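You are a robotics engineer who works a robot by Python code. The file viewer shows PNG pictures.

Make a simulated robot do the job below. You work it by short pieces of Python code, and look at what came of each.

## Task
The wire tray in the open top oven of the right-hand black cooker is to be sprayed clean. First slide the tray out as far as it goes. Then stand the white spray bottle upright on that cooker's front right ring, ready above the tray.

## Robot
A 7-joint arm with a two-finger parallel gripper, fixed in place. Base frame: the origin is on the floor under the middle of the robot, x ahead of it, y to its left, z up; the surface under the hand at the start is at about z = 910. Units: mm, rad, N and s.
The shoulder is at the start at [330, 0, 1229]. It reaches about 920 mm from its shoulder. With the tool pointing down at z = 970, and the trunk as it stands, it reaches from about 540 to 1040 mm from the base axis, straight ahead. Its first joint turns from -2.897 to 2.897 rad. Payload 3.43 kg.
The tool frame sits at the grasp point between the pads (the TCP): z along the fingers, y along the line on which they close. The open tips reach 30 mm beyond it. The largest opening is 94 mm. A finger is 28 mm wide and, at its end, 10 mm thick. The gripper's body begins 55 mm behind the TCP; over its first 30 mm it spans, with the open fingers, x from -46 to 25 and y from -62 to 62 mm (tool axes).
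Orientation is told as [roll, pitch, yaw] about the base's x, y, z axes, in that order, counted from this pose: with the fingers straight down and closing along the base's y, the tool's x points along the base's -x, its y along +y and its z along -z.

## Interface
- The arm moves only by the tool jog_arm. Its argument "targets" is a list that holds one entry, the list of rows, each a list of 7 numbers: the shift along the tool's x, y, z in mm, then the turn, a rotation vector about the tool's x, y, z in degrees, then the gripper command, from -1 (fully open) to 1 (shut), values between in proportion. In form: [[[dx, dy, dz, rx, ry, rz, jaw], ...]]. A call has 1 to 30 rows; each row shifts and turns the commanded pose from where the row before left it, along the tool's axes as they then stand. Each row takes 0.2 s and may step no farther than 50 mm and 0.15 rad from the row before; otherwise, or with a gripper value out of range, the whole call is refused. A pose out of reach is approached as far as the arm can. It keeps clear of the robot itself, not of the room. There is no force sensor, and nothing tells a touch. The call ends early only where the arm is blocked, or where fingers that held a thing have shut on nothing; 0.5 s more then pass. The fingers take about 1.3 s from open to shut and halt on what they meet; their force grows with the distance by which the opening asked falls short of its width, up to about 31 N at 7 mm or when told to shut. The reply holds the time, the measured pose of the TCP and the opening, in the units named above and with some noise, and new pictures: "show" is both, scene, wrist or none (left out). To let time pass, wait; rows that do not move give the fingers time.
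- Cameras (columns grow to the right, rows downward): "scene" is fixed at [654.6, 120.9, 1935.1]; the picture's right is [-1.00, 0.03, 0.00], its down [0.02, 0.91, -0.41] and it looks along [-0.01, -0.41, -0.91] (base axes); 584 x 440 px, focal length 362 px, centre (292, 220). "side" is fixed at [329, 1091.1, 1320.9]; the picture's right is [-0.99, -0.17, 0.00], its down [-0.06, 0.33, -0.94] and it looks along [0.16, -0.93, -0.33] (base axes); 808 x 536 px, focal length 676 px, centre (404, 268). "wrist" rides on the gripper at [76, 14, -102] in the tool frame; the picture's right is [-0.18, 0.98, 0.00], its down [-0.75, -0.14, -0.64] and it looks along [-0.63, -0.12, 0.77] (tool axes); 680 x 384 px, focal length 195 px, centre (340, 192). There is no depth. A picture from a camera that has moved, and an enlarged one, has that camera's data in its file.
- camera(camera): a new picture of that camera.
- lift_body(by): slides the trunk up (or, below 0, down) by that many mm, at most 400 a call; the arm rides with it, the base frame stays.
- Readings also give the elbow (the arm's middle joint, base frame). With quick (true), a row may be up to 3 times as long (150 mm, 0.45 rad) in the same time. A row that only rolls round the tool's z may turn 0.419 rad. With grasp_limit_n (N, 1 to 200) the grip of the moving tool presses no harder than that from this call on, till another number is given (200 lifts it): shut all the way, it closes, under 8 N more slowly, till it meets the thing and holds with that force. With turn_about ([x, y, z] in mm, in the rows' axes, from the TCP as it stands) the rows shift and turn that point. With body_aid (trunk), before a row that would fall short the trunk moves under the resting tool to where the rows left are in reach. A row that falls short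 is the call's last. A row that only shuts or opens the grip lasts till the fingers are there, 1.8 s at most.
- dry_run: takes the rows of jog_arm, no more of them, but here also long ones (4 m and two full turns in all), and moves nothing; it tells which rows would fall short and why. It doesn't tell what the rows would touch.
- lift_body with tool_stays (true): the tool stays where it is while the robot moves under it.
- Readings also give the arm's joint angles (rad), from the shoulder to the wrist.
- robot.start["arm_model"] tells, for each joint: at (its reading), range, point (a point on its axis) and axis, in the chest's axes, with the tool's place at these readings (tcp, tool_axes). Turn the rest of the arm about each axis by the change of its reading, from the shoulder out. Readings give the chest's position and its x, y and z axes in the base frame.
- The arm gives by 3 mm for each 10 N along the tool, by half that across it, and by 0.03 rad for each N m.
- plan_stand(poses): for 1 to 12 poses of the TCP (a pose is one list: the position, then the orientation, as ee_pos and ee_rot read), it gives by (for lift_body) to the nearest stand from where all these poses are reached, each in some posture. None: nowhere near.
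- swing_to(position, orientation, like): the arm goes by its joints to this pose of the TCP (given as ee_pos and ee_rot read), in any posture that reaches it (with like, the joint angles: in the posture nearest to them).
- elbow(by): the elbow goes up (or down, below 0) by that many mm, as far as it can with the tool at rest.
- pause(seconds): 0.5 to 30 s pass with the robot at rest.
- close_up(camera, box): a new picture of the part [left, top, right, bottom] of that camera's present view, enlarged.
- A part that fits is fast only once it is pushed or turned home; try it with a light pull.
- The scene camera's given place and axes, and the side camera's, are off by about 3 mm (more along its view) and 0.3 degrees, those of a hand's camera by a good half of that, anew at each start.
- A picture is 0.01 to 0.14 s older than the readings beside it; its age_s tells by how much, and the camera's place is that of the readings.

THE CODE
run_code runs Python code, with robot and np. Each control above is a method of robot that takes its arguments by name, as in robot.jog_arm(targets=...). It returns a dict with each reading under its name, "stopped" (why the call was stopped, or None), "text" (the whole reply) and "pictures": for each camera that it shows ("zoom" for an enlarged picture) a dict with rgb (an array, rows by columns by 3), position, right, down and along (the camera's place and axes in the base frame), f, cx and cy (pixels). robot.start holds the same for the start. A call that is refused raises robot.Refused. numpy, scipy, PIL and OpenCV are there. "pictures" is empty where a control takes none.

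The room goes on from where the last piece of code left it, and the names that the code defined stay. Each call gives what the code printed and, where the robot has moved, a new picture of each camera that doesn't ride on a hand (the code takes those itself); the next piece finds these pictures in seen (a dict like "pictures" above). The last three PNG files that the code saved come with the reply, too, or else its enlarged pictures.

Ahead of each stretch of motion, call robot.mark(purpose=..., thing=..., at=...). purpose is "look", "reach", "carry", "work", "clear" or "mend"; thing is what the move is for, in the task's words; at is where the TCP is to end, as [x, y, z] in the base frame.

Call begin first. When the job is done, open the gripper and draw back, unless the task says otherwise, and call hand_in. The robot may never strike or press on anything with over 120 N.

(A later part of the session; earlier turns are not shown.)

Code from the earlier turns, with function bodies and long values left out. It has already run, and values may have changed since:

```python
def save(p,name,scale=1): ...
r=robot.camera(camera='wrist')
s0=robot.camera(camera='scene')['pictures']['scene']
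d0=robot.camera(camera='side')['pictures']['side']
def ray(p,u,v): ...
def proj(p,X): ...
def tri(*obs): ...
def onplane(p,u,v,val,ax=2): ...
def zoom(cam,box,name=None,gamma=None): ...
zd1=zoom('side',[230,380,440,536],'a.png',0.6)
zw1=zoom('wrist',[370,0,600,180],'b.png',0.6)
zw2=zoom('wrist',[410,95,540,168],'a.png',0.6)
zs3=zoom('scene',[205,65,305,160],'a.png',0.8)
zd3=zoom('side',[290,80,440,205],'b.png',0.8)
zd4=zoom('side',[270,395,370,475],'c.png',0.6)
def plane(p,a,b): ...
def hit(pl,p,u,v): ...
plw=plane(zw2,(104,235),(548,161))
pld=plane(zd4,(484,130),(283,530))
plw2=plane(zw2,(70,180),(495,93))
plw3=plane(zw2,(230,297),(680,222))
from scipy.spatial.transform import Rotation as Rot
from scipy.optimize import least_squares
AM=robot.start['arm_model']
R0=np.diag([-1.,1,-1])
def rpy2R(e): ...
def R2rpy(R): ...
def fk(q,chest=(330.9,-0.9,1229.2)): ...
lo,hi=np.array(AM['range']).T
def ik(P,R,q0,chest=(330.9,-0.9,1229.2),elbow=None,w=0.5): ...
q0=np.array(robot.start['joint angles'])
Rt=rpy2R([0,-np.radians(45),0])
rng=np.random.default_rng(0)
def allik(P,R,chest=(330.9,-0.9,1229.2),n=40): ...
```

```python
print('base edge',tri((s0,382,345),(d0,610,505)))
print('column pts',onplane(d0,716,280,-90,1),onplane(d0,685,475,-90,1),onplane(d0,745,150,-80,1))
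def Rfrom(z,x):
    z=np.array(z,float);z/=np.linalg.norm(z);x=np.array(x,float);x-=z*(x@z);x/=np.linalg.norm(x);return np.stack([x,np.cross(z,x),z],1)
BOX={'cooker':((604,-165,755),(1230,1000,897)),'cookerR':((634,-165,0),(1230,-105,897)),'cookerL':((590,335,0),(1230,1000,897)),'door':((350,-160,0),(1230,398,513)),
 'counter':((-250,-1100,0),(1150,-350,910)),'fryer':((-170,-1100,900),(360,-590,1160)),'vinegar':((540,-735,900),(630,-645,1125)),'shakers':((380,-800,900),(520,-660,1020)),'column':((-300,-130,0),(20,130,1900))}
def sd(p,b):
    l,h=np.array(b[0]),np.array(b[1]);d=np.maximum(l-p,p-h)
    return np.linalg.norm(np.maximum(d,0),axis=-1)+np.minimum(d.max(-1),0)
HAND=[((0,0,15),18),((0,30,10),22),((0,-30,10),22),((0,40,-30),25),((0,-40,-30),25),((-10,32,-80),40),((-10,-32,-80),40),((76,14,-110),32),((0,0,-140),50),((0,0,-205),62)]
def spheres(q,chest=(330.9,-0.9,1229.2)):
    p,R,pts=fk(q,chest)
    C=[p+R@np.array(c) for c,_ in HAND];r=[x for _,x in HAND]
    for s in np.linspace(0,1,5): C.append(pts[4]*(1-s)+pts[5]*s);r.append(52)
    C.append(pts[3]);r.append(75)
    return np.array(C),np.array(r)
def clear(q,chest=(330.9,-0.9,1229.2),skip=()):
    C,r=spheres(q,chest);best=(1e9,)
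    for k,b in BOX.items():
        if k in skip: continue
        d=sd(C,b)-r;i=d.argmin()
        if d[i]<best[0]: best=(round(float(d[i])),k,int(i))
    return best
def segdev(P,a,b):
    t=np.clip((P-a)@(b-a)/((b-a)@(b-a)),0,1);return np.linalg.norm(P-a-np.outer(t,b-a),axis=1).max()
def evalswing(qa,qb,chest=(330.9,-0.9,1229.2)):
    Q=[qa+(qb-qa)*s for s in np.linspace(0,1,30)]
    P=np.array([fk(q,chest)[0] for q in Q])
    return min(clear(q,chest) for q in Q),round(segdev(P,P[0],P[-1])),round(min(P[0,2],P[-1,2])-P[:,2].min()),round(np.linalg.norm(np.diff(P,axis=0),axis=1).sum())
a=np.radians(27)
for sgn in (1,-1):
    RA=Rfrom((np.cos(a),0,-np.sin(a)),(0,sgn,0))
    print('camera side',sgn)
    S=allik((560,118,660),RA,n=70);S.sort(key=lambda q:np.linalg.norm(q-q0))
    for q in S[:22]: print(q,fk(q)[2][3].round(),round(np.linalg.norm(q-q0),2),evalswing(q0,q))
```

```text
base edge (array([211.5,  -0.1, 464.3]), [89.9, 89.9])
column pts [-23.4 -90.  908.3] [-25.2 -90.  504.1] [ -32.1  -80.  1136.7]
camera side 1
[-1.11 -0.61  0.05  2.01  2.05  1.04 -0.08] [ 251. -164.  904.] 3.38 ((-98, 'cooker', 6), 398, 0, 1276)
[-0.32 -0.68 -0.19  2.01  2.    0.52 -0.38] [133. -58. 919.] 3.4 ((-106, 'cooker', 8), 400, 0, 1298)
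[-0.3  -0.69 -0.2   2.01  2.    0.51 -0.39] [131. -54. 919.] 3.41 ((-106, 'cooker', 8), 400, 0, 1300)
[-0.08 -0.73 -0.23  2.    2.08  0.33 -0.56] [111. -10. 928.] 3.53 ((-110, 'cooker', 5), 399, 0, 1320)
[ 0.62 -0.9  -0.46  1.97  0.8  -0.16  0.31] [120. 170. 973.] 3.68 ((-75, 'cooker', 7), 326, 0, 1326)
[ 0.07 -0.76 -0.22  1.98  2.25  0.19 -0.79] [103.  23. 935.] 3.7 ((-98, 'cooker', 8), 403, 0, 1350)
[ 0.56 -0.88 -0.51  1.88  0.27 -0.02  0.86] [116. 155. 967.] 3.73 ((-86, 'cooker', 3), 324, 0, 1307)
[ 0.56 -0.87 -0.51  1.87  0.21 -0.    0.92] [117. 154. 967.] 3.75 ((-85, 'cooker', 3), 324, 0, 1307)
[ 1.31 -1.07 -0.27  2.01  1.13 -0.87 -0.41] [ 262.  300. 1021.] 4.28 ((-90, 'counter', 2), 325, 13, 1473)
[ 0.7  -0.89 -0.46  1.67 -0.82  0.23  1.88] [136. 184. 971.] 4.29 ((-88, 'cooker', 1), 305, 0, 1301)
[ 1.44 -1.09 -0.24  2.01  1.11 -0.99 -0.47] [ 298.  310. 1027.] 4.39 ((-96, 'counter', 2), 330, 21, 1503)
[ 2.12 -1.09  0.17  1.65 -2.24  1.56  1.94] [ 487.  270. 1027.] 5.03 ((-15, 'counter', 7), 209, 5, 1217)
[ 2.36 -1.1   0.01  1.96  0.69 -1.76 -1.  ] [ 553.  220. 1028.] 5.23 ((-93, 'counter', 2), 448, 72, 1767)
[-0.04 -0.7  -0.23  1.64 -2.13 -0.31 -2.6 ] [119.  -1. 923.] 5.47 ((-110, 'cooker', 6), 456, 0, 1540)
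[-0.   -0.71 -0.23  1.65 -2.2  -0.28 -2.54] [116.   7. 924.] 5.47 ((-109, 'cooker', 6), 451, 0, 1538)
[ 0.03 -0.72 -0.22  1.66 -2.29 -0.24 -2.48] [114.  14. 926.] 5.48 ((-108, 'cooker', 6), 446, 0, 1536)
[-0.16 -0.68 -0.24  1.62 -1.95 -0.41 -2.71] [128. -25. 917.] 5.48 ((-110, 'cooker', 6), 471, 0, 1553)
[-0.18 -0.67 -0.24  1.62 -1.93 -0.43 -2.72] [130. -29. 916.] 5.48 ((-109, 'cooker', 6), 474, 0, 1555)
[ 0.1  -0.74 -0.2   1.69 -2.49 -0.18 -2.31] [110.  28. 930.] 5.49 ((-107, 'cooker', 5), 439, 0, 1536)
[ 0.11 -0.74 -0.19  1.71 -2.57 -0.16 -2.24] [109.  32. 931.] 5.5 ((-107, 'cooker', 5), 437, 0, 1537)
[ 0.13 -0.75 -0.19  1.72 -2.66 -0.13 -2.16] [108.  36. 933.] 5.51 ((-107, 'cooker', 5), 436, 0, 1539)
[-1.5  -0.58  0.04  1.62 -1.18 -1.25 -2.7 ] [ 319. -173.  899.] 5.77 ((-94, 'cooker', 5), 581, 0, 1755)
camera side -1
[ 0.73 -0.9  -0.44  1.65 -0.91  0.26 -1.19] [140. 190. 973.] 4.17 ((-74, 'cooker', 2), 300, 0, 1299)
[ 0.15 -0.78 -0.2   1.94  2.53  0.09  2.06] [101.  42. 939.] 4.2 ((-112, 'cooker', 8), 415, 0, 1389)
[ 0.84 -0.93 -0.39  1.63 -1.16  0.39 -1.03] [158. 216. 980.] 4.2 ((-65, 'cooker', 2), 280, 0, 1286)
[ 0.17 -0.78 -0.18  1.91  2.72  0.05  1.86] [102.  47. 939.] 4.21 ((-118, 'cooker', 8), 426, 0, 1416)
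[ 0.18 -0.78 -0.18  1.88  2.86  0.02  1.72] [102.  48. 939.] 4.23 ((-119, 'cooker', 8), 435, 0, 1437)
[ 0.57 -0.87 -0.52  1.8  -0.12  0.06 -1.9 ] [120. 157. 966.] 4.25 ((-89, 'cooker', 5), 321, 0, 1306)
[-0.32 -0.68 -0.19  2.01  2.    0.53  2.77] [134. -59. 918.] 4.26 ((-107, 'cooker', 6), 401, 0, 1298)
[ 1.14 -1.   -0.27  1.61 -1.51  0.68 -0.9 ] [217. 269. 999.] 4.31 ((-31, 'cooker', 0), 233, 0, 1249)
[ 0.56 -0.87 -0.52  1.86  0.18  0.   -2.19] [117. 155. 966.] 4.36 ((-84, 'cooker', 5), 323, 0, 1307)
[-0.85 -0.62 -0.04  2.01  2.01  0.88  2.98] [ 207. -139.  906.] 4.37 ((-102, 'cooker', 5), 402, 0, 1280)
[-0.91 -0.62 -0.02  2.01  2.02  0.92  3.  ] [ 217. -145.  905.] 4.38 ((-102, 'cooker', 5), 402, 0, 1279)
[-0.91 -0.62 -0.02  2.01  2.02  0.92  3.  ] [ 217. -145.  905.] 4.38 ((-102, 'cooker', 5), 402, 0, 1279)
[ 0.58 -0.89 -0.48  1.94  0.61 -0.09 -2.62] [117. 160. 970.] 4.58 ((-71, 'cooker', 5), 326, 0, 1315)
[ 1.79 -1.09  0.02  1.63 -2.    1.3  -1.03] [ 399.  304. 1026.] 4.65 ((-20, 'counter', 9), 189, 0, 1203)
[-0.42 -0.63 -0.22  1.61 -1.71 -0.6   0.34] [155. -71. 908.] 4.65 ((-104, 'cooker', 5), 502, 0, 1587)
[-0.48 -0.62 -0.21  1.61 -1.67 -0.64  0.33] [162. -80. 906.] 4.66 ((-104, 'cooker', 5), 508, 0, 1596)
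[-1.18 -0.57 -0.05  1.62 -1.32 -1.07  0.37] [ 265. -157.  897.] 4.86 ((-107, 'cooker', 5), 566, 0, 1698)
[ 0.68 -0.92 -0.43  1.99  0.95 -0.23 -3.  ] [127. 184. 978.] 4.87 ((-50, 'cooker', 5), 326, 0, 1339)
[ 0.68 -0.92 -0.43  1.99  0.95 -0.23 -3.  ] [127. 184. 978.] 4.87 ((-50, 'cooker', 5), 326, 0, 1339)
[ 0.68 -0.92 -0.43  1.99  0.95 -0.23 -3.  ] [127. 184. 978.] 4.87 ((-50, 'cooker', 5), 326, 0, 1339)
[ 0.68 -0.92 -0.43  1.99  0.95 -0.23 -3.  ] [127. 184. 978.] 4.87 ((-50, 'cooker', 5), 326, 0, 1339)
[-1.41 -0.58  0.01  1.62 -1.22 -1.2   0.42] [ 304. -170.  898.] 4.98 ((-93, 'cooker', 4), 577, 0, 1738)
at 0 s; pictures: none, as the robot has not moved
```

```python
import time
AX=np.array(AM['axis']);AX=AX/np.linalg.norm(AX,axis=1)[:,None];PT=np.array(AM['point']);AT=np.array(AM['at'])
CH=np.array([330.9,-0.9,1229.2])
def fkb(Q,chest=CH):
    n=len(Q);R=np.tile(np.eye(3),(n,1,1));t=np.zeros((n,3));pts=[]
    for i in range(7):
        pts.append(R@PT[i]+t+chest)
        Ri=Rot.from_rotvec(np.outer(Q[:,i]-AT[i],AX[i])).as_matrix()
        t=np.einsum('nij,nj->ni',R,PT[i]-Ri@PT[i])+t;R=R@Ri
    return R@np.array(AM['tcp'])+t+chest,R@np.array(AM['tool_axes']).T,np.stack(pts,1)
HC=np.array([c for c,_ in HAND],float);RAD=np.array([x for _,x in HAND]+[52]*5+[75])
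def clearb(P,R,pts,skip=()):
    C=[P[:,None]+np.einsum('nij,kj->nki',R,HC)]+[(pts[:,4]*(1-s)+pts[:,5]*s)[:,None] for s in np.linspace(0,1,5)]+[pts[:,3][:,None]]
    C=np.concatenate(C,1)
    return np.min([sd(C,b)-RAD for k,b in BOX.items() if k not in skip],0)
def optpath(qa,qb,Pg,Rg,N=20,marg=55,chest=CH,wq=60,fixend=False,extra=None):
    Q0=np.linspace(qa,qb,N+1)[1:]
    def f(x):
        Q=np.vstack([qa,x.reshape(N,7)]);P,R,pts=fkb(Q,chest)
        dR=Rot.from_matrix(R[1:]@R[:-1].transpose(0,2,1)).as_rotvec()
        c=clearb(P,R,pts)
        e=[(wq*np.diff(Q,axis=0)).ravel(),0.3*np.diff(P,axis=0).ravel(),80*dR.ravel(),(150*np.diff(Q,2,axis=0)).ravel(),0.8*np.diff(P,2,axis=0).ravel(),
           2*np.maximum(marg-c[1:-1],0).ravel(),10*(P[-1]-Pg),2000*Rot.from_matrix(R[-1]@Rg.T).as_rotvec()]
        if fixend: e.append(300*(Q[-1]-qb))
        if extra: e.append(extra(Q,P,R,pts))
        return np.concatenate(e)
    L=np.tile(lo+0.15,N);H=np.tile(hi-0.15,N)
    s=least_squares(f,np.clip(Q0.ravel(),L+1e-3,H-1e-3),bounds=(L,H),max_nfev=60)
    return np.vstack([qa,s.x.reshape(N,7)]),s.cost
def showpath(Q,chest=CH,step=1):
    P,R,pts=fkb(Q,chest);c=clearb(P,R,pts)
    for i in range(0,len(Q),step): print(i,Q[i],P[i].round(),'z',R[i][:,2],'el',pts[i,3].round(),round(c[i].min()))
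res={}
for sgn,qb in [(1,[-1.11,-0.61,0.05,2.01,2.05,1.04,-0.08]),(-1,[1.14,-1.,-0.27,1.61,-1.51,0.68,-0.9])]:
    t=time.time()
    RA=Rfrom((np.cos(a),0,-np.sin(a)),(0,sgn,0))
    Q,c=optpath(q0,np.array(qb),np.array([560,118,650]),RA,N=16)
    res[sgn]=Q;print(sgn,c,time.time()-t);showpath(Q)
```

```text
1 12084.949679463964 2.553635597229004
0 [0.52 1.83 0.91 2.28 0.92 1.85 0.15] [ 329. -342. 1258.] z [-0.  0. -1.] el [ 621. -203. 1348.] 213
1 [0.28 1.71 0.76 2.35 0.81 1.83 0.14] [ 386. -301. 1262.] z [-0.17 -0.01 -0.99] el [ 672. -127. 1309.] 254
2 [0.04 1.58 0.64 2.39 0.72 1.81 0.14] [ 438. -256. 1266.] z [-0.32 -0.09 -0.94] el [ 700.  -38. 1264.] 292
3 [-0.19  1.44  0.54  2.41  0.65  1.8   0.15] [ 485. -207. 1268.] z [-0.44 -0.22 -0.87] el [ 699.   51. 1211.] 239
4 [-0.41  1.27  0.46  2.42  0.6   1.81  0.15] [ 524. -154. 1264.] z [-0.5  -0.39 -0.77] el [ 671.  129. 1152.] 180
5 [-0.61  1.08  0.39  2.42  0.58  1.82  0.14] [ 553. -100. 1253.] z [-0.5  -0.59 -0.64] el [ 621.  184. 1086.] 114
6 [-0.78  0.86  0.31  2.42  0.59  1.83  0.13] [ 572.  -47. 1233.] z [-0.42 -0.78 -0.46] el [ 556.  204. 1015.] 52
7 [-0.9   0.58  0.22  2.42  0.62  1.85  0.12] [ 582.   -0. 1200.] z [-0.26 -0.94 -0.21] el [482. 178. 939.] 54
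8 [-1.    0.29  0.11  2.42  0.68  1.86  0.11] [ 583.   39. 1157.] z [-0.03 -1.    0.04] el [412. 117. 885.] 105
9 [-1.08  0.02 -0.01  2.42  0.77  1.86  0.11] [ 575.   70. 1105.] z [ 0.26 -0.94  0.23] el [352.  40. 859.] 117
10 [-1.15 -0.21 -0.13  2.41  0.88  1.86  0.12] [ 557.   93. 1045.] z [ 0.54 -0.78  0.3 ] el [310. -36. 859.] 79
11 [-1.21 -0.39 -0.21  2.39  1.04  1.85  0.13] [534. 109. 978.] z [ 0.76 -0.59  0.26] el [286. -97. 872.] 54
12 [-1.27 -0.51 -0.25  2.34  1.22  1.81  0.14] [512. 119. 907.] z [ 0.91 -0.4   0.14] el [ 277. -141.  888.] 52
13 [-1.31 -0.58 -0.23  2.26  1.44  1.73  0.15] [501. 123. 835.] z [ 0.97 -0.24 -0.01] el [ 279. -167.  900.] 69
14 [-1.36 -0.62 -0.15  2.17  1.66  1.6   0.14] [503. 124. 766.] z [ 0.98 -0.12 -0.17] el [ 287. -180.  905.] 64
15 [-1.41 -0.62 -0.01  2.07  1.88  1.43  0.11] [521. 122. 702.] z [ 0.95 -0.04 -0.32] el [ 300. -184.  906.] 48
16 [-1.45 -0.6   0.17  1.96  2.1   1.23  0.06] [560. 118. 650.] z [ 0.89 -0.   -0.45] el [ 316. -180.  903.] 52
-1 10328.90581806617 2.716550588607788
0 [0.52 1.83 0.91 2.28 0.92 1.85 0.15] [ 329. -342. 1258.] z [-0.  0. -1.] el [ 621. -203. 1348.] 213
1 [0.55 1.61 0.8  2.26 0.73 1.86 0.1 ] [ 315. -309. 1250.] z [-0.27  0.21 -0.94] el [ 633. -216. 1269.] 235
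2 [0.59 1.36 0.71 2.24 0.55 1.86 0.05] [ 306. -276. 1244.] z [-0.48  0.43 -0.77] el [ 624. -226. 1181.] 215
3 [ 0.64  1.1   0.63  2.24  0.38  1.86 -0.  ] [ 305. -244. 1237.] z [-0.57  0.64 -0.51] el [ 594. -225. 1090.] 127
4 [ 0.7   0.83  0.57  2.24  0.21  1.86 -0.07] [ 311. -214. 1227.] z [-0.55  0.81 -0.2 ] el [ 543. -207. 1003.] 54
5 [ 0.75  0.54  0.51  2.25  0.05  1.86 -0.14] [ 327. -186. 1211.] z [-0.43  0.9   0.11] el [ 479. -165.  929.] 54
6 [ 0.78  0.27  0.46  2.25 -0.11  1.86 -0.22] [ 348. -161. 1189.] z [-0.25  0.9   0.36] el [ 411. -105.  880.] 87
7 [ 0.8  -0.    0.42  2.25 -0.28  1.86 -0.31] [ 371. -138. 1160.] z [-0.02  0.84  0.54] el [343. -36. 859.] 79
8 [ 0.82 -0.25  0.38  2.22 -0.45  1.86 -0.41] [ 394. -116. 1122.] z [0.21 0.75 0.63] el [282.  31. 861.] 54
9 [ 0.83 -0.46  0.34  2.17 -0.61  1.84 -0.51] [ 415.  -95. 1075.] z [0.43 0.63 0.64] el [232.  89. 881.] 68
10 [ 0.85 -0.64  0.3   2.11 -0.77  1.8  -0.61] [ 433.  -72. 1019.] z [0.63 0.51 0.58] el [195. 136. 910.] 100
11 [ 0.87 -0.78  0.24  2.03 -0.93  1.71 -0.7 ] [448. -47. 957.] z [0.79 0.4  0.46] el [173. 173. 940.] 84
12 [ 0.91 -0.88  0.18  1.94 -1.07  1.59 -0.77] [462. -19. 891.] z [0.91 0.29 0.3 ] el [165. 202. 964.] 87
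13 [ 0.97 -0.95  0.11  1.85 -1.2   1.43 -0.83] [476.  12. 824.] z [0.97 0.2  0.11] el [169. 226. 982.] 92
14 [ 1.04 -0.98  0.02  1.76 -1.33  1.24 -0.87] [494.  46. 759.] z [ 0.99  0.12 -0.09] el [184. 247. 993.] 75
15 [ 1.13 -1.   -0.09  1.67 -1.45  1.02 -0.9 ] [520.  81. 699.] z [ 0.96  0.05 -0.28] el [209. 265. 998.] 50
16 [ 1.25 -1.   -0.22  1.57 -1.58  0.78 -0.92] [560. 118. 650.] z [ 0.89  0.   -0.45] el [245. 279. 999.] 52
at 0 s; pictures: none, as the robot has not moved
```

```python
from scipy.spatial.transform import Slerp
from scipy.interpolate import CubicSpline
def rows_from(P0,R0_,Ps,Rs,jaws):
    rows=[];p=np.array(P0,float);R=R0_
    if np.isscalar(jaws): jaws=[jaws]*len(Ps)
    for P,Rn,j in zip(Ps,Rs,jaws):
        rows.append([*map(float,R.T@(P-p)),*map(float,np.degrees(Rot.from_matrix(R.T@Rn).as_rotvec())),float(j)]);p=np.array(P,float);R=Rn
    return rows
def follow(q,Ps,Rs,chest=CH):
    out=[];es=[]
    for P,R in zip(Ps,Rs):
        q,e=ik(P,R,q,chest,w=2.0);out.append(q);es.append(e)
    return np.array(out),np.array(es)
Pstart=np.array([328.7,-341.9,1257.6])
for sgn in (1,-1):
    RA=Rfrom((np.cos(a),0,-np.sin(a)),(0,sgn,0))
    n=26;s=np.linspace(0,1,n+1)[1:]
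    Rs=Slerp([0,1],Rot.from_matrix([R0,RA]))(np.clip(s/0.6,0,1)).as_matrix()
    W=CubicSpline([0,0.33,0.66,1],[[329,-342,1462],[350,-385,1170],[365,-215,900],np.array([560,118,650])-205*RA[:,2]])(s)
    Ps=W+205*Rs[:,:,2]
    Q,es=follow(q0,Ps,Rs);print(sgn,es.max());showpath(Q,step=2)
    print(robot.dry_run(targets=[rows_from(Pstart,R0,Ps,Rs,-1)]))
```

```text
1 274.49022549539956
0 [0.53 1.78 0.99 2.29 0.97 1.9  0.25] [ 344. -349. 1225.] z [ 0.06  0.05 -1.  ] el [ 623. -211. 1327.] 195
2 [0.54 1.69 1.16 2.32 1.1  1.99 0.46] [ 375. -357. 1164.] z [ 0.18  0.14 -0.97] el [ 628. -219. 1287.] 164
4 [0.52 1.67 1.38 2.35 1.24 2.01 0.68] [ 407. -356. 1104.] z [ 0.32  0.2  -0.93] el [ 633. -215. 1272.] 147
6 [0.5  1.65 1.61 2.38 1.43 2.01 0.88] [ 440. -348. 1048.] z [ 0.45  0.23 -0.86] el [ 636. -212. 1259.] 94
8 [0.51 1.64 1.85 2.4  1.63 2.01 1.05] [ 471. -335.  996.] z [ 0.59  0.22 -0.78] el [ 638. -212. 1244.] 39
10 [0.53 1.62 2.1  2.41 1.85 2.   1.19] [ 499. -317.  947.] z [ 0.7   0.19 -0.68] el [ 636. -215. 1227.] 2
12 [0.57 1.59 2.36 2.4  2.07 2.   1.28] [ 523. -295.  902.] z [ 0.8   0.12 -0.58] el [ 629. -223. 1210.] -8
14 [0.61 1.53 2.57 2.37 2.24 2.01 1.37] [ 540. -274.  865.] z [ 0.86  0.05 -0.5 ] el [ 622. -229. 1185.] 20
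16 [0.48 1.4  2.57 2.28 2.38 2.01 1.54] [ 549. -258.  823.] z [ 0.83  0.1  -0.56] el [ 641. -185. 1137.] 14
18 [0.06 1.11 2.57 2.11 2.86 2.01 1.98] [ 585. -224.  761.] z [ 0.78  0.12 -0.62] el [ 647.  -40. 1036.] 18
20 [-0.05  1.01  2.57  2.01  2.86  2.01  2.04] [ 591. -193.  727.] z [ 0.74  0.25 -0.62] el [ 629.   -8. 1006.] -5
22 [-0.18  0.95  2.57  1.94  2.86  2.01  2.12] [ 607. -152.  706.] z [ 0.69  0.38 -0.61] el [614.  30. 989.] -25
24 [-0.44  1.01  2.57  1.99  2.86  1.94  2.29] [645. -82. 713.] z [ 0.57  0.49 -0.66] el [ 607.  108. 1005.] -62
{'stopped': None, 'text': 'would fall short: row 15, 16, 17, 18, 19, 20, 21, 22, 23, 24, 25, 26 (row 15: joint 3, 6 at its end (1 is at the shoulder); short by 8.0 mm and 0.035 rad; another posture of the arm reaches the last pose; with body_aid the robot looks for a place from which the rows are in reach)', 'would fall short': 'row 15, 16, 17, 18, 19, 20, 21, 22, 23, 24, 25, 26 (row 15: joint 3, 6 at its end (1 is at the shoulder); short by 8.0 mm and 0.035 rad; another posture of the arm reaches the last pose; with body_aid the robot looks for a place from which the rows are in reach)', 'pictures': {}}
-1 265.7770560015927
0 [0.52 1.8  1.03 2.3  1.09 1.84 0.11] [ 344. -371. 1225.] z [ 0.06 -0.05 -1.  ] el [ 624. -206. 1334.] 175
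2 [0.51 1.75 1.26 2.34 1.41 1.8  0.01] [ 375. -414. 1164.] z [ 0.18 -0.14 -0.97] el [ 629. -210. 1309.] 124
4 [ 0.51  1.71  1.49  2.36  1.7   1.79 -0.15] [ 407. -437. 1104.] z [ 0.32 -0.2  -0.93] el [ 633. -213. 1282.] 110
6 [ 0.51  1.65  1.71  2.37  1.97  1.81 -0.35] [ 440. -442. 1048.] z [ 0.45 -0.23 -0.86] el [ 637. -212. 1254.] 94
8 [ 0.5   1.59  1.92  2.37  2.2   1.88 -0.58] [ 471. -427.  996.] z [ 0.59 -0.22 -0.78] el [ 640. -209. 1222.] 39
10 [ 0.48  1.51  2.12  2.36  2.39  1.98 -0.82] [ 499. -395.  947.] z [ 0.7  -0.19 -0.68] el [ 643. -200. 1186.] -13
12 [ 0.53  1.53  2.37  2.36  2.42  2.01 -1.21] [ 523. -346.  902.] z [ 0.8  -0.12 -0.58] el [ 637. -209. 1187.] -15
14 [ 0.6   1.53  2.57  2.35  2.33  2.01 -1.61] [ 541. -288.  865.] z [ 0.86 -0.01 -0.51] el [ 624. -226. 1183.] -37
16 [ 0.48  1.4   2.57  2.28  2.38  2.01 -1.6 ] [ 549. -258.  823.] z [ 0.83  0.1  -0.56] el [ 641. -185. 1137.] -27
18 [ 0.06  1.11  2.57  2.11  2.86  2.01 -1.16] [ 585. -224.  761.] z [ 0.78  0.12 -0.62] el [ 647.  -40. 1036.] 5
20 [-0.05  1.01  2.57  2.01  2.86  2.01 -1.1 ] [ 591. -193.  727.] z [ 0.74  0.25 -0.62] el [ 629.   -8. 1007.] -5
22 [-0.18  0.95  2.57  1.94  2.86  2.01 -1.02] [ 607. -152.  706.] z [ 0.69  0.38 -0.61] el [614.  30. 989.] -25
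24 [-0.45  1.01  2.57  1.99  2.86  1.94 -0.85] [645. -82. 713.] z [ 0.57  0.49 -0.66] el [ 607.  109. 1005.] -55
{'stopped': None, 'text': 'would fall short: row 15, 16, 17, 18, 19, 20, 21, 22, 23, 24, 25, 26 (row 15: joint 3, 6 at its end (1 is at the shoulder); short by 16.0 mm and 0.052 rad; another posture of the arm reaches the last pose; with body_aid the robot looks for a place from which the rows are in reach)', 'would fall short': 'row 15, 16, 17, 18, 19, 20, 21, 22, 23, 24, 25, 26 (row 15: joint 3, 6 at its end (1 is at the shoulder); short by 16.0 mm and 0.052 rad; another posture of the arm reaches the last pose; with body_aid the robot looks for a place from which the rows are in reach)', 'pictures': {}}
at 0 s; pictures: scene, side
```

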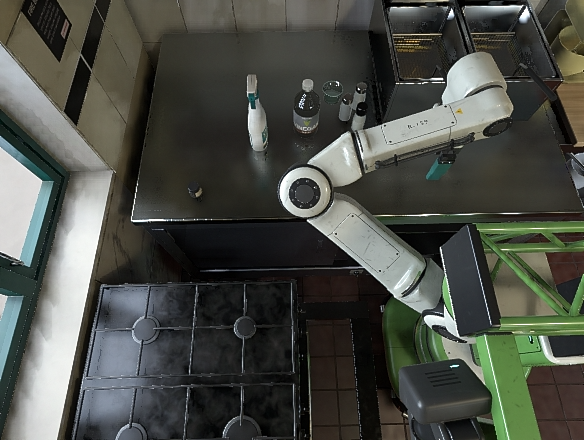

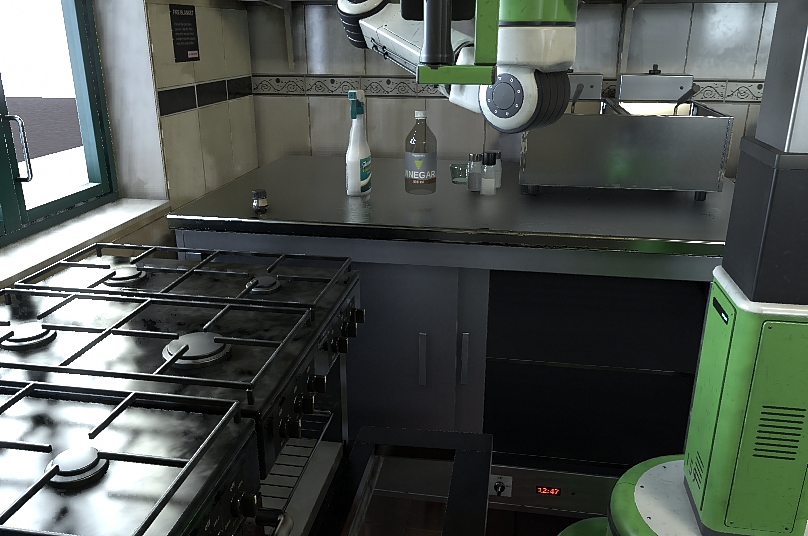

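```python
def swingcost(x,sgn,verbose=False):
    qm=x[:7];qe=x[7:]
    RA=Rfrom((np.cos(a),0,-np.sin(a)),(0,sgn,0))
    Q=np.vstack([np.linspace(q0,qm,17),np.linspace(qm,qe,11)[1:]])
    P,R,pts=fkb(Q);c=clearb(P,R,pts)
    dR=np.linalg.norm(Rot.from_matrix(R[1:]@R[:-1].transpose(0,2,1)).as_rotvec(),axis=1).sum()
    L=np.linalg.norm(np.diff(P,axis=0),axis=1).sum()
    Lq=np.linalg.norm(qm-q0)+np.linalg.norm(qe-qm)
    dev=segdev(P[:17],P[0],P[16])
    H=P[:,None]+np.einsum('nij,kj->nki',R,HC)
    selfc=np.linalg.norm(H-CH,axis=2)-RAD[:len(HC)]-85
    if verbose: print('L',round(L),'rot',round(dR,2),'Lq',round(Lq,2),'dev',round(dev),'self',selfc.min().round());showpath(Q,step=2)
    return np.concatenate([[0.1*L,30*dR,15*Lq,2*max(dev-150,0)],np.maximum(55-c,0).ravel(),np.maximum(70-selfc,0).ravel(),5*(P[-1]-[545,118,650]),1000*Rot.from_matrix(R[-1]@RA.T).as_rotvec()])
best={}
for sgn in (1,-1):
  for key in (1,-1):
    for k in (7,11):
        x0=np.concatenate([res[key][k],res[key][-1]])
        if key!=sgn: x0[13]+=np.pi*(1 if x0[13]<0 else -1); x0[6]=x0[13]/2
        L_=np.tile(lo+0.1,2);H_=np.tile(hi-0.1,2)
        s=least_squares(swingcost,np.clip(x0,L_+1e-3,H_-1e-3),args=(sgn,),bounds=(L_,H_),max_nfev=300)
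        print(sgn,key,k,s.cost)
        if sgn not in best or s.cost<best[sgn].cost: best[sgn]=s
for sgn in best: print(sgn,best[sgn].x);swingcost(best[sgn].x,sgn,True)
```

```text
1 1 7 21224.362055572998
1 1 11 22623.19915448496
1 -1 7 21567.335643010905
1 -1 11 21567.33592701952
-1 1 7 33134.72929706471
-1 1 11 31966.01574721246
-1 -1 7 17114.697164234633
-1 -1 11 17114.69649656708
1 [-1.31  0.4  -0.01  2.47  0.62  1.91 -0.1  -2.31 -0.69  0.4   1.93  2.38  1.74  0.42]
L 1283 rot 4.66 Lq 5.0 dev 153 self 102.0
0 [0.52 1.83 0.91 2.28 0.92 1.85 0.15] [ 329. -342. 1258.] z [-0.  0. -1.] el [ 621. -203. 1348.] 213
2 [0.3  1.65 0.79 2.3  0.88 1.86 0.12] [ 401. -322. 1255.] z [-0.2  -0.02 -0.98] el [ 675. -133. 1287.] 235
4 [0.07 1.47 0.68 2.33 0.84 1.87 0.09] [ 469. -285. 1253.] z [-0.36 -0.12 -0.92] el [ 700.  -49. 1223.] 251
6 [-0.16  1.3   0.57  2.35  0.8   1.87  0.05] [ 528. -231. 1250.] z [-0.47 -0.3  -0.83] el [ 695.   38. 1159.] 187
8 [-0.39  1.12  0.45  2.37  0.77  1.88  0.02] [ 572. -164. 1243.] z [-0.48 -0.51 -0.72] el [ 659.  117. 1097.] 125
10 [-0.62  0.94  0.34  2.4   0.73  1.89 -0.01] [ 596.  -86. 1233.] z [-0.39 -0.72 -0.58] el [ 598.  175. 1038.] 67
12 [-0.85  0.76  0.22  2.42  0.69  1.89 -0.04] [ 597.   -8. 1218.] z [-0.21 -0.88 -0.42] el [523. 205. 985.] 45
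14 [-1.08  0.58  0.11  2.44  0.65  1.9  -0.07] [ 575.   64. 1199.] z [ 0.03 -0.96 -0.26] el [445. 203. 939.] 89
16 [-1.31  0.4  -0.01  2.47  0.62  1.91 -0.1 ] [ 534.  121. 1177.] z [ 0.31 -0.94 -0.11] el [377. 172. 902.] 152
18 [-1.51  0.18  0.08  2.36  0.97  1.87  0.  ] [ 558.  209. 1101.] z [ 0.7  -0.72  0.05] el [340. 102. 871.] 155
20 [-1.71 -0.04  0.16  2.25  1.32  1.84  0.1 ] [545. 269. 982.] z [ 0.93 -0.37  0.03] el [333.  23. 857.] 54
22 [-1.91 -0.26  0.24  2.15  1.68  1.81  0.21] [518. 271. 846.] z [ 0.99 -0.08 -0.11] el [358. -53. 861.] 53
24 [-2.11 -0.47  0.32  2.04  2.03  1.77  0.31] [509. 212. 726.] z [ 0.95  0.04 -0.31] el [ 411. -113.  883.] 54
26 [-2.31 -0.69  0.4   1.93  2.38  1.74  0.42] [544. 118. 651.] z [ 0.89 -0.   -0.45] el [ 483. -147.  922.] 49
-1 [ 1.16 -0.67  0.34  2.08 -1.07  1.91 -0.6   1.54 -1.05 -0.05  1.58 -1.8   1.11 -0.98]
L 919 rot 4.73 Lq 4.82 dev 97 self 61.0
0 [0.52 1.83 0.91 2.28 0.92 1.85 0.15] [ 329. -342. 1258.] z [-0.  0. -1.] el [ 621. -203. 1348.] 213
2 [0.6  1.52 0.84 2.26 0.67 1.86 0.05] [ 297. -297. 1227.] z [-0.3   0.35 -0.89] el [ 621. -235. 1236.] 226
4 [ 0.68  1.21  0.77  2.23  0.42  1.87 -0.04] [ 281. -250. 1219.] z [-0.44  0.68 -0.59] el [ 591. -246. 1123.] 162
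6 [ 0.76  0.89  0.7   2.21  0.17  1.87 -0.13] [ 289. -212. 1221.] z [-0.38  0.9  -0.2 ] el [ 536. -231. 1020.] 80
8 [ 0.84  0.58  0.63  2.18 -0.08  1.88 -0.23] [ 318. -190. 1215.] z [-0.16  0.97  0.17] el [ 467. -186.  936.] 69
10 [ 0.92  0.27  0.56  2.16 -0.32  1.89 -0.32] [ 357. -179. 1185.] z [0.15 0.89 0.43] el [ 393. -116.  880.] 64
12 [ 1.   -0.04  0.48  2.13 -0.57  1.89 -0.41] [ 394. -167. 1128.] z [0.46 0.72 0.52] el [325. -24. 857.] 55
14 [ 1.08 -0.36  0.41  2.11 -0.82  1.9  -0.51] [ 417. -136. 1048.] z [0.72 0.52 0.46] el [272.  78. 870.] 53
16 [ 1.16 -0.67  0.34  2.08 -1.07  1.91 -0.6 ] [426. -70. 964.] z [0.87 0.39 0.31] el [238. 180. 917.] 137
18 [ 1.24 -0.75  0.26  1.98 -1.22  1.75 -0.68] [452. -73. 901.] z [0.96 0.19 0.21] el [248. 209. 932.] 112
20 [ 1.31 -0.82  0.18  1.88 -1.36  1.59 -0.75] [474. -57. 829.] z [1.   0.05 0.06] el [261. 236. 950.] 96
22 [ 1.39 -0.9   0.11  1.78 -1.51  1.43 -0.83] [494. -18. 757.] z [ 0.99 -0.04 -0.12] el [279. 261. 969.] 74
24 [ 1.47 -0.98  0.03  1.68 -1.66  1.27 -0.9 ] [517.  42. 695.] z [ 0.95 -0.05 -0.3 ] el [300. 284. 990.] 55
26 [ 1.54 -1.05 -0.05  1.58 -1.8   1.11 -0.98] [545. 117. 650.] z [ 0.89  0.   -0.45] el [ 324.  303. 1013.] 63
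at 0 s; pictures: none, as the robot has not moved
```

```python
RA=Rfrom((np.cos(a),0,-np.sin(a)),(0,-1,0))
def swingcost2(x,verbose=False):
    qm=x[:7];qe=x[7:]
    Q=np.vstack([np.linspace(q0,qm,17),np.linspace(qm,qe,13)[1:]])
    P,R,pts=fkb(Q);c=clearb(P,R,pts)
    dR=np.linalg.norm(Rot.from_matrix(R[1:]@R[:-1].transpose(0,2,1)).as_rotvec(),axis=1).sum()
    L=np.linalg.norm(np.diff(P,axis=0),axis=1).sum()
    Lq=np.linalg.norm(qm-q0)+np.linalg.norm(qe-qm)
    dev=segdev(P[:17],P[0],P[16])
    H=P[:,None]+np.einsum('nij,kj->nki',R,HC)
    selfc=np.linalg.norm(H-CH,axis=2)-RAD[:len(HC)]-85
    sink=min(P[0,2],P[16,2])-P[:17,2].min()
    if verbose: print('L',round(L),'rot',round(dR,2),'Lq',round(Lq,2),'dev',round(dev),'self',selfc.min().round(),'sink',sink);showpath(Q,step=2)
    return np.concatenate([[0.1*L,45*dR,10*Lq,2*max(dev-150,0),2*max(sink-25,0)],np.maximum(60-c,0).ravel(),np.maximum(100-selfc,0).ravel(),5*(P[-1]-[545,118,650]),1000*Rot.from_matrix(R[-1]@RA.T).as_rotvec()])
sols=[]
for k in range(14):
    x0=best[-1].x.copy();x0[:7]=np.array([1.0,0.2,0,2.1,-0.5,1.2,0])+rng.normal(size=7)*[.3,.4,.3,.1,1,.7,.7]
    s=least_squares(swingcost2,np.clip(x0,L_+1e-3,H_-1e-3),bounds=(L_,H_),max_nfev=150);sols.append(s);print(round(s.cost),s.x)
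sols.sort(key=lambda s:s.cost);swingcost2(sols[0].x,True)
Ps=np.vstack([np.linspace([545,118,650],[672,118,575],6),np.linspace([672,118,575],[370,118,575],10)])
Q,es=follow(sols[0].x[7:],Ps,[RA]*len(Ps));print(es);showpath(Q)
```

```text
30124 [ 1.09 -0.88  0.18  2.06 -1.35  1.41 -0.54  1.54 -1.05 -0.05  1.58 -1.8   1.11 -0.98]
30124 [ 1.09 -0.88  0.18  2.06 -1.35  1.41 -0.54  1.54 -1.05 -0.05  1.58 -1.8   1.11 -0.98]
30124 [ 1.09 -0.88  0.18  2.06 -1.35  1.41 -0.54  1.54 -1.05 -0.05  1.58 -1.8   1.11 -0.98]
30124 [ 1.09 -0.88  0.18  2.06 -1.35  1.41 -0.54  1.54 -1.05 -0.05  1.58 -1.8   1.11 -0.98]
30459 [ 1.27 -0.6   0.66  1.95 -1.23  1.91 -0.45  1.56 -1.05 -0.04  1.58 -1.81  1.13 -0.99]
31762 [ 0.92 -0.26  0.01  2.02 -0.71  1.91 -0.55  1.96 -1.05  0.14  1.59 -2.12  1.49 -1.14]
30124 [ 1.09 -0.88  0.18  2.06 -1.35  1.41 -0.54  1.54 -1.05 -0.05  1.58 -1.8   1.11 -0.98]
30124 [ 1.09 -0.88  0.18  2.06 -1.35  1.41 -0.54  1.54 -1.05 -0.05  1.58 -1.8   1.11 -0.98]
30124 [ 1.09 -0.88  0.18  2.06 -1.35  1.41 -0.54  1.54 -1.05 -0.05  1.58 -1.8   1.11 -0.98]
30124 [ 1.09 -0.88  0.18  2.06 -1.35  1.41 -0.54  1.54 -1.05 -0.05  1.58 -1.8   1.11 -0.98]
30124 [ 1.09 -0.88  0.18  2.06 -1.35  1.41 -0.54  1.54 -1.05 -0.05  1.58 -1.8   1.11 -0.98]
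30124 [ 1.09 -0.88  0.18  2.06 -1.35  1.41 -0.54  1.54 -1.05 -0.05  1.58 -1.8   1.11 -0.98]
30124 [ 1.09 -0.88  0.18  2.06 -1.35  1.41 -0.54  1.54 -1.05 -0.05  1.58 -1.8   1.11 -0.98]
30124 [ 1.09 -0.88  0.18  2.06 -1.35  1.41 -0.54  1.54 -1.05 -0.05  1.58 -1.8   1.11 -0.98]
L 1017 rot 4.77 Lq 4.75 dev 121 self 88.0 sink 0.0
0 [0.52 1.83 0.91 2.28 0.92 1.85 0.15] [ 329. -342. 1258.] z [-0.  0. -1.] el [ 621. -203. 1348.] 213
2 [0.59 1.49 0.82 2.25 0.63 1.8  0.06] [ 288. -291. 1235.] z [-0.39  0.38 -0.84] el [ 623. -232. 1227.] 230
4 [ 0.67  1.15  0.73  2.22  0.35  1.74 -0.02] [ 274. -242. 1245.] z [-0.56  0.71 -0.43] el [ 591. -237. 1105.] 146
6 [ 0.74  0.82  0.64  2.2   0.07  1.69 -0.11] [ 300. -210. 1265.] z [-0.46  0.88  0.08] el [ 531. -213.  997.] 58
8 [ 0.81  0.48  0.55  2.17 -0.22  1.63 -0.2 ] [ 358. -203. 1261.] z [-0.14  0.85  0.5 ] el [ 454. -158.  915.] 74
10 [ 0.88  0.14  0.46  2.14 -0.5   1.58 -0.28] [ 426. -208. 1212.] z [0.29 0.65 0.7 ] el [372. -76. 867.] 66
12 [ 0.95 -0.2   0.36  2.11 -0.78  1.52 -0.37] [ 479. -202. 1113.] z [0.67 0.39 0.63] el [297.  24. 859.] 39
14 [ 1.02 -0.54  0.27  2.08 -1.06  1.46 -0.46] [ 501. -155.  986.] z [0.92 0.18 0.36] el [238. 130. 893.] 81
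16 [ 1.09 -0.88  0.18  2.06 -1.35  1.41 -0.54] [492. -49. 869.] z [0.99 0.13 0.01] el [203. 228. 964.] 79
18 [ 1.16 -0.91  0.14  1.98 -1.42  1.36 -0.62] [494. -38. 823.] z [ 0.99  0.06 -0.08] el [219. 245. 972.] 76
20 [ 1.24 -0.94  0.11  1.9  -1.5   1.31 -0.69] [497. -19. 780.] z [ 0.99  0.01 -0.17] el [237. 260. 980.] 70
22 [ 1.32 -0.97  0.07  1.82 -1.57  1.26 -0.76] [502.   7. 739.] z [ 0.97 -0.02 -0.25] el [257. 273. 987.] 63
24 [ 1.39 -0.99  0.03  1.74 -1.65  1.21 -0.84] [511.  40. 704.] z [ 0.94 -0.03 -0.33] el [278. 285. 996.] 56
26 [ 1.47 -1.02 -0.01  1.66 -1.72  1.16 -0.91] [525.  77. 674.] z [ 0.92 -0.02 -0.39] el [ 301.  295. 1004.] 60
28 [ 1.54 -1.05 -0.05  1.58 -1.8   1.11 -0.98] [545. 118. 650.] z [ 0.9   0.   -0.45] el [ 324.  303. 1013.] 63
[0. 0. 0. 0. 0. 0. 0. 0. 0. 0. 0. 0. 0. 0. 0. 0.]
0 [ 1.55 -1.06 -0.05  1.58 -1.81  1.1  -0.98] [545. 118. 650.] z [ 0.89 -0.   -0.45] el [ 325.  303. 1014.] 63
1 [ 1.59 -1.02 -0.1   1.51 -1.83  1.07 -1.  ] [570. 118. 635.] z [ 0.89  0.   -0.45] el [ 340.  295. 1003.] 57
2 [ 1.64 -0.98 -0.16  1.44 -1.85  1.03 -1.03] [596. 118. 620.] z [ 0.89  0.   -0.45] el [355. 285. 992.] 54
3 [ 1.69 -0.94 -0.21  1.35 -1.86  0.99 -1.06] [621. 118. 605.] z [ 0.89  0.   -0.45] el [371. 274. 981.] 39
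4 [ 1.75 -0.9  -0.26  1.26 -1.87  0.95 -1.1 ] [647. 118. 590.] z [ 0.89  0.   -0.45] el [387. 262. 971.] 24
5 [ 1.81 -0.86 -0.31  1.15 -1.87  0.92 -1.16] [672. 118. 575.] z [ 0.89  0.   -0.45] el [404. 247. 960.] 9
6 [ 1.81 -0.86 -0.31  1.15 -1.87  0.92 -1.16] [672. 118. 575.] z [ 0.89 -0.   -0.45] el [404. 247. 960.] 9
7 [ 1.75 -0.87 -0.24  1.19 -1.84  0.97 -1.15] [638. 118. 575.] z [ 0.89 -0.   -0.45] el [386. 253. 962.] 9
8 [ 1.69 -0.87 -0.17  1.22 -1.82  1.02 -1.15] [605. 118. 575.] z [ 0.89 -0.   -0.45] el [369. 257. 963.] 9
9 [ 1.64 -0.88 -0.1   1.24 -1.79  1.07 -1.15] [571. 118. 575.] z [ 0.89 -0.   -0.45] el [353. 260. 964.] 9
10 [ 1.59 -0.88 -0.03  1.25 -1.76  1.12 -1.15] [538. 118. 575.] z [ 0.89 -0.   -0.45] el [337. 262. 965.] 9
11 [ 1.54 -0.88  0.04  1.25 -1.74  1.16 -1.16] [504. 118. 575.] z [ 0.89 -0.   -0.45] el [321. 262. 965.] 9
12 [ 1.49 -0.88  0.12  1.25 -1.71  1.21 -1.18] [471. 118. 575.] z [ 0.89 -0.   -0.45] el [305. 261. 965.] 9
13 [ 1.44 -0.88  0.19  1.23 -1.68  1.26 -1.19] [437. 118. 575.] z [ 0.89 -0.   -0.45] el [289. 258. 965.] 9
14 [ 1.38 -0.88  0.26  1.2  -1.65  1.31 -1.21] [404. 118. 575.] z [ 0.89  0.   -0.45] el [273. 255. 964.] 9
15 [ 1.33 -0.87  0.33  1.16 -1.62  1.35 -1.24] [370. 118. 575.] z [ 0.89  0.   -0.45] el [256. 249. 963.] 9
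at 0 s; pictures: none, as the robot has not moved
```

```python
qm=np.array([1.13,-0.75,0.28,2.13,-1.2,1.7,-0.57])
Q=np.linspace(q0,qm,41);P,R,pts=fkb(Q);c=clearb(P,R,pts)
H=P[:,None]+np.einsum('nij,kj->nki',R,HC)
print(c.min(),(np.linalg.norm(H-CH,axis=2)-RAD[:len(HC)]-85).min(),evalswing(q0,qm))
Pm,Rm=P[-1],R[-1];print(Pm,R2rpy(Rm))
def bez(ctrl,s):
    c=[np.array(x,float)[None] for x in ctrl];s=np.asarray(s)[:,None]
    while len(c)>1: c=[c[i]*(1-s)+c[i+1]*s for i in range(len(c)-1)]
    return c[0]
def ease(n,k=0.6):
    t=np.linspace(0,1,n+1)[1:];return (1-k)*t+k*(3*t**2-2*t**3)
def slerp(Ra,Rb,s): return Slerp([0,1],Rot.from_matrix([Ra,Rb]))(np.clip(s,0,1)).as_matrix()
Ppre=np.array([575,118,632.])
s=ease(13);Ps=bez([Pm,[490,60,700],Ppre],s);Rs=slerp(Rm,RA,s)
Q,es=follow(qm,Ps,Rs);print(es.max());showpath(Q)
```

```text
52.92072157279671 56.56184091454469 ((53, 'counter', 9), 115, 0, 582)
[464.07 -66.82 944.95] [-1.79  0.42  1.78]
0.00244974935665938
0 [ 1.14 -0.78  0.26  2.1  -1.24  1.69 -0.62] [466. -57. 925.] z [0.95 0.27 0.17] el [224. 210. 941.] 98
1 [ 1.16 -0.82  0.23  2.05 -1.28  1.67 -0.69] [470. -42. 898.] z [0.96 0.25 0.14] el [224. 223. 951.] 96
2 [ 1.18 -0.86  0.19  1.98 -1.34  1.64 -0.77] [475. -25. 865.] z [0.97 0.23 0.09] el [226. 235. 960.] 93
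3 [ 1.21 -0.9   0.15  1.91 -1.4   1.59 -0.84] [481.  -6. 830.] z [0.98 0.2  0.04] el [231. 246. 969.] 88
4 [ 1.24 -0.92  0.11  1.84 -1.46  1.53 -0.9 ] [490.  14. 794.] z [ 0.99  0.16 -0.02] el [238. 255. 975.] 82
5 [ 1.27 -0.94  0.07  1.77 -1.51  1.46 -0.95] [499.  33. 760.] z [ 0.99  0.13 -0.09] el [247. 263. 980.] 71
6 [ 1.32 -0.95  0.03  1.7  -1.56  1.39 -0.98] [510.  52. 729.] z [ 0.98  0.1  -0.16] el [259. 270. 983.] 58
7 [ 1.36 -0.96 -0.    1.64 -1.61  1.31 -1.  ] [522.  69. 702.] z [ 0.97  0.07 -0.22] el [272. 275. 986.] 49
8 [ 1.41 -0.97 -0.04  1.59 -1.66  1.23 -1.01] [535.  83. 679.] z [ 0.96  0.05 -0.28] el [286. 280. 989.] 50
9 [ 1.45 -0.98 -0.07  1.55 -1.7   1.16 -1.01] [547.  96. 661.] z [ 0.94  0.03 -0.34] el [299. 284. 991.] 57
10 [ 1.49 -0.99 -0.1   1.53 -1.74  1.1  -1.01] [559. 106. 647.] z [ 0.92  0.02 -0.39] el [311. 288. 994.] 57
11 [ 1.52 -1.   -0.12  1.51 -1.77  1.05 -1.  ] [568. 113. 638.] z [ 0.9   0.01 -0.43] el [321. 290. 996.] 57
12 [ 1.54 -1.   -0.14  1.5  -1.79  1.01 -0.99] [575. 118. 632.] z [ 0.89  0.   -0.45] el [328. 292. 998.] 58
at 0 s; pictures: none, as the robot has not moved
```

```python
def brief(r):
    print({k:r.get(k) for k in ('stopped','clock','ee_pos','ee_rot','width','joint angles','elbow','chest position')})
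robot.mark(purpose='reach',thing='wire tray',at=[672,118,575])
r=robot.swing_to(position=[float(v) for v in Pm],orientation=[float(v) for v in R2rpy(Rm)],like=[float(v) for v in qm])
print(r['text'])
```

```text
Traceback (most recent call last):
  File "code14", line 4, in <module>
    r=robot.swing_to(position=[float(v) for v in Pm],orientation=[float(v) for v in R2rpy(Rm)],like=[float(v) for v in qm])
Refused: it found no way there; nothing moved
at 0 s; pictures: scene, side
```

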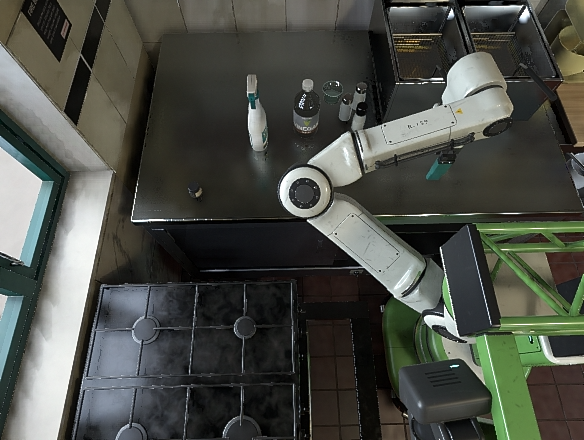

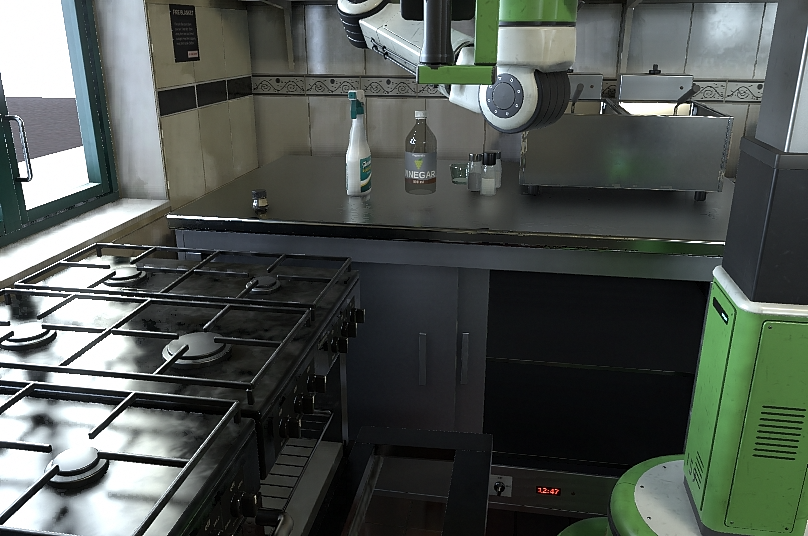

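```python
Q=np.linspace(q0,qm,28)[1:];Ps,Rs,_=fkb(Q)
Qf,es=follow(q0,Ps,Rs);print(es.max());showpath(Qf,step=2)
print(robot.dry_run(targets=[rows_from(Pstart,R0,Ps,Rs,-1)])['text'])
print(robot.dry_run(targets=[rows_from(Pstart,R0,[Pm],[Rm],-1)])['text'])
print(robot.plan_stand(poses=[[*map(float,Pm),*map(float,R2rpy(Rm))]])['text'])
for sg in (1,-1):
    Ps,Rs,_=fkb(res[sg][1:]);Qf,es=follow(q0,Ps,Rs);print(es.max());showpath(Qf,step=3)
    print(robot.dry_run(targets=[rows_from(Pstart,R0,Ps,Rs,-1)])['text'])
```

```text
139.70451168963172
0 [0.53 1.77 0.91 2.27 0.83 1.81 0.15] [ 317. -328. 1246.] z [-0.11  0.11 -0.99] el [ 626. -206. 1326.] 220
2 [0.53 1.65 0.91 2.26 0.66 1.74 0.17] [ 296. -298. 1230.] z [-0.3   0.32 -0.9 ] el [ 633. -212. 1281.] 229
4 [0.53 1.52 0.93 2.25 0.48 1.7  0.19] [ 282. -267. 1226.] z [-0.43  0.53 -0.73] el [ 635. -216. 1234.] 234
6 [0.54 1.4  0.96 2.23 0.31 1.68 0.23] [ 277. -238. 1229.] z [-0.48  0.72 -0.5 ] el [ 632. -216. 1187.] 206
8 [0.54 1.27 1.   2.22 0.13 1.69 0.27] [ 283. -214. 1235.] z [-0.46  0.85 -0.25] el [ 624. -212. 1138.] 171
10 [ 0.53  1.14  1.05  2.2  -0.03  1.72  0.3 ] [ 299. -196. 1239.] z [-0.36  0.93  0.01] el [ 612. -202. 1090.] 122
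12 [ 0.5   1.    1.13  2.19 -0.2   1.78  0.33] [ 324. -185. 1238.] z [-0.2   0.95  0.24] el [ 597. -185. 1044.] 74
14 [ 0.45  0.87  1.23  2.18 -0.36  1.86  0.33] [ 354. -180. 1226.] z [0.   0.91 0.42] el [ 578. -161. 1001.] 32
16 [ 0.37  0.75  1.37  2.17 -0.51  1.96  0.31] [ 385. -178. 1203.] z [0.22 0.82 0.53] el [ 557. -128.  962.] 5
18 [ 0.2   0.52  1.54  2.16 -0.66  2.01  0.15] [ 414. -175. 1166.] z [0.43 0.7  0.58] el [505. -74. 908.] 24
20 [-0.28  0.32  1.98  2.15 -0.82  2.01 -0.05] [ 438. -166. 1117.] z [0.62 0.56 0.55] el [439.  -5. 873.] 54
22 [-0.87  0.32  2.57  2.14 -1.    2.01 -0.16] [ 459. -155. 1070.] z [0.76 0.44 0.47] el [403.  53. 868.] 60
24 [-0.87  0.38  2.57  2.13 -1.22  2.01 -0.13] [ 501. -161. 1044.] z [0.86 0.36 0.37] el [416.  69. 873.] 67
26 [-0.94  0.45  2.57  2.11 -1.46  2.01 -0.14] [ 554. -151. 1006.] z [0.91 0.34 0.24] el [425.  95. 882.] 67
would fall short: row 23, 24, 25, 26, 27 (row 23: joint 3, 6 at its end (1 is at the shoulder); short by 13.0 mm and 0.052 rad; another posture of the arm reaches the last pose; with body_aid the robot looks for a place from which the rows are in reach)
would fall short: row 1 (row 1: joint 4 at its end (1 is at the shoulder); short by 385.0 mm and 2.304 rad; another posture of the arm reaches the last pose; with body_aid the robot looks for a place from which the rows are in reach)
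by: 0.0
0.00910488910554208
0 [0.29 1.71 0.76 2.35 0.81 1.83 0.14] [ 386. -301. 1262.] z [-0.17 -0.01 -0.99] el [ 672. -129. 1307.] 254
3 [-0.38  1.25  0.43  2.42  0.6   1.84  0.11] [ 524. -154. 1264.] z [-0.5  -0.39 -0.77] el [ 674.  118. 1144.] 172
6 [-0.88  0.58  0.19  2.42  0.62  1.86  0.11] [ 582.   -0. 1200.] z [-0.26 -0.94 -0.21] el [485. 174. 938.] 51
9 [-1.18 -0.21 -0.09  2.41  0.88  1.86  0.11] [ 557.   93. 1045.] z [ 0.54 -0.78  0.3 ] el [312. -37. 859.] 79
12 [-1.31 -0.58 -0.23  2.26  1.44  1.73  0.15] [501. 123. 835.] z [ 0.97 -0.24 -0.01] el [ 279. -167.  900.] 69
15 [-1.37 -0.6   0.14  1.97  2.08  1.19  0.03] [560. 118. 650.] z [ 0.89 -0.   -0.45] el [ 300. -177.  902.] 52
every row is in reach
240.10179420350698
0 [0.49 1.69 0.85 2.26 0.71 1.78 0.18] [ 315. -309. 1250.] z [-0.27  0.21 -0.94] el [ 640. -198. 1297.] 235
3 [0.43 1.16 0.96 2.23 0.14 1.72 0.35] [ 311. -214. 1227.] z [-0.55  0.81 -0.2 ] el [ 634. -175. 1100.] 128
6 [ 0.06  0.68  1.58  2.24 -0.3   1.94  0.46] [ 371. -138. 1160.] z [-0.02  0.84  0.54] el [560. -52. 940.] -14
9 [-1.01  0.44  2.57  2.15 -0.88  2.01  0.03] [ 469. -115. 1076.] z [0.59 0.51 0.62] el [416.  97. 880.] 73
12 [-0.98  0.53  2.57  1.64 -1.82  2.01 -0.5 ] [ 638. -112.  840.] z [0.89 0.41 0.19] el [436. 120. 893.] -72
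15 [-2.47  0.87  2.57  1.77 -0.02  0.05 -2.06] [572. 133. 651.] z [ 0.89 -0.03 -0.46] el [137. 178. 966.] 43
would fall short: row 9, 10, 11, 12, 13, 14, 15, 16 (row 9: joint 3, 6 at its end (1 is at the shoulder); short by 27.0 mm and 0.14 rad; another posture of the arm reaches the last pose; with body_aid the robot looks for a place from which the rows are in reach)
at 0 s; pictures: scene, side
```

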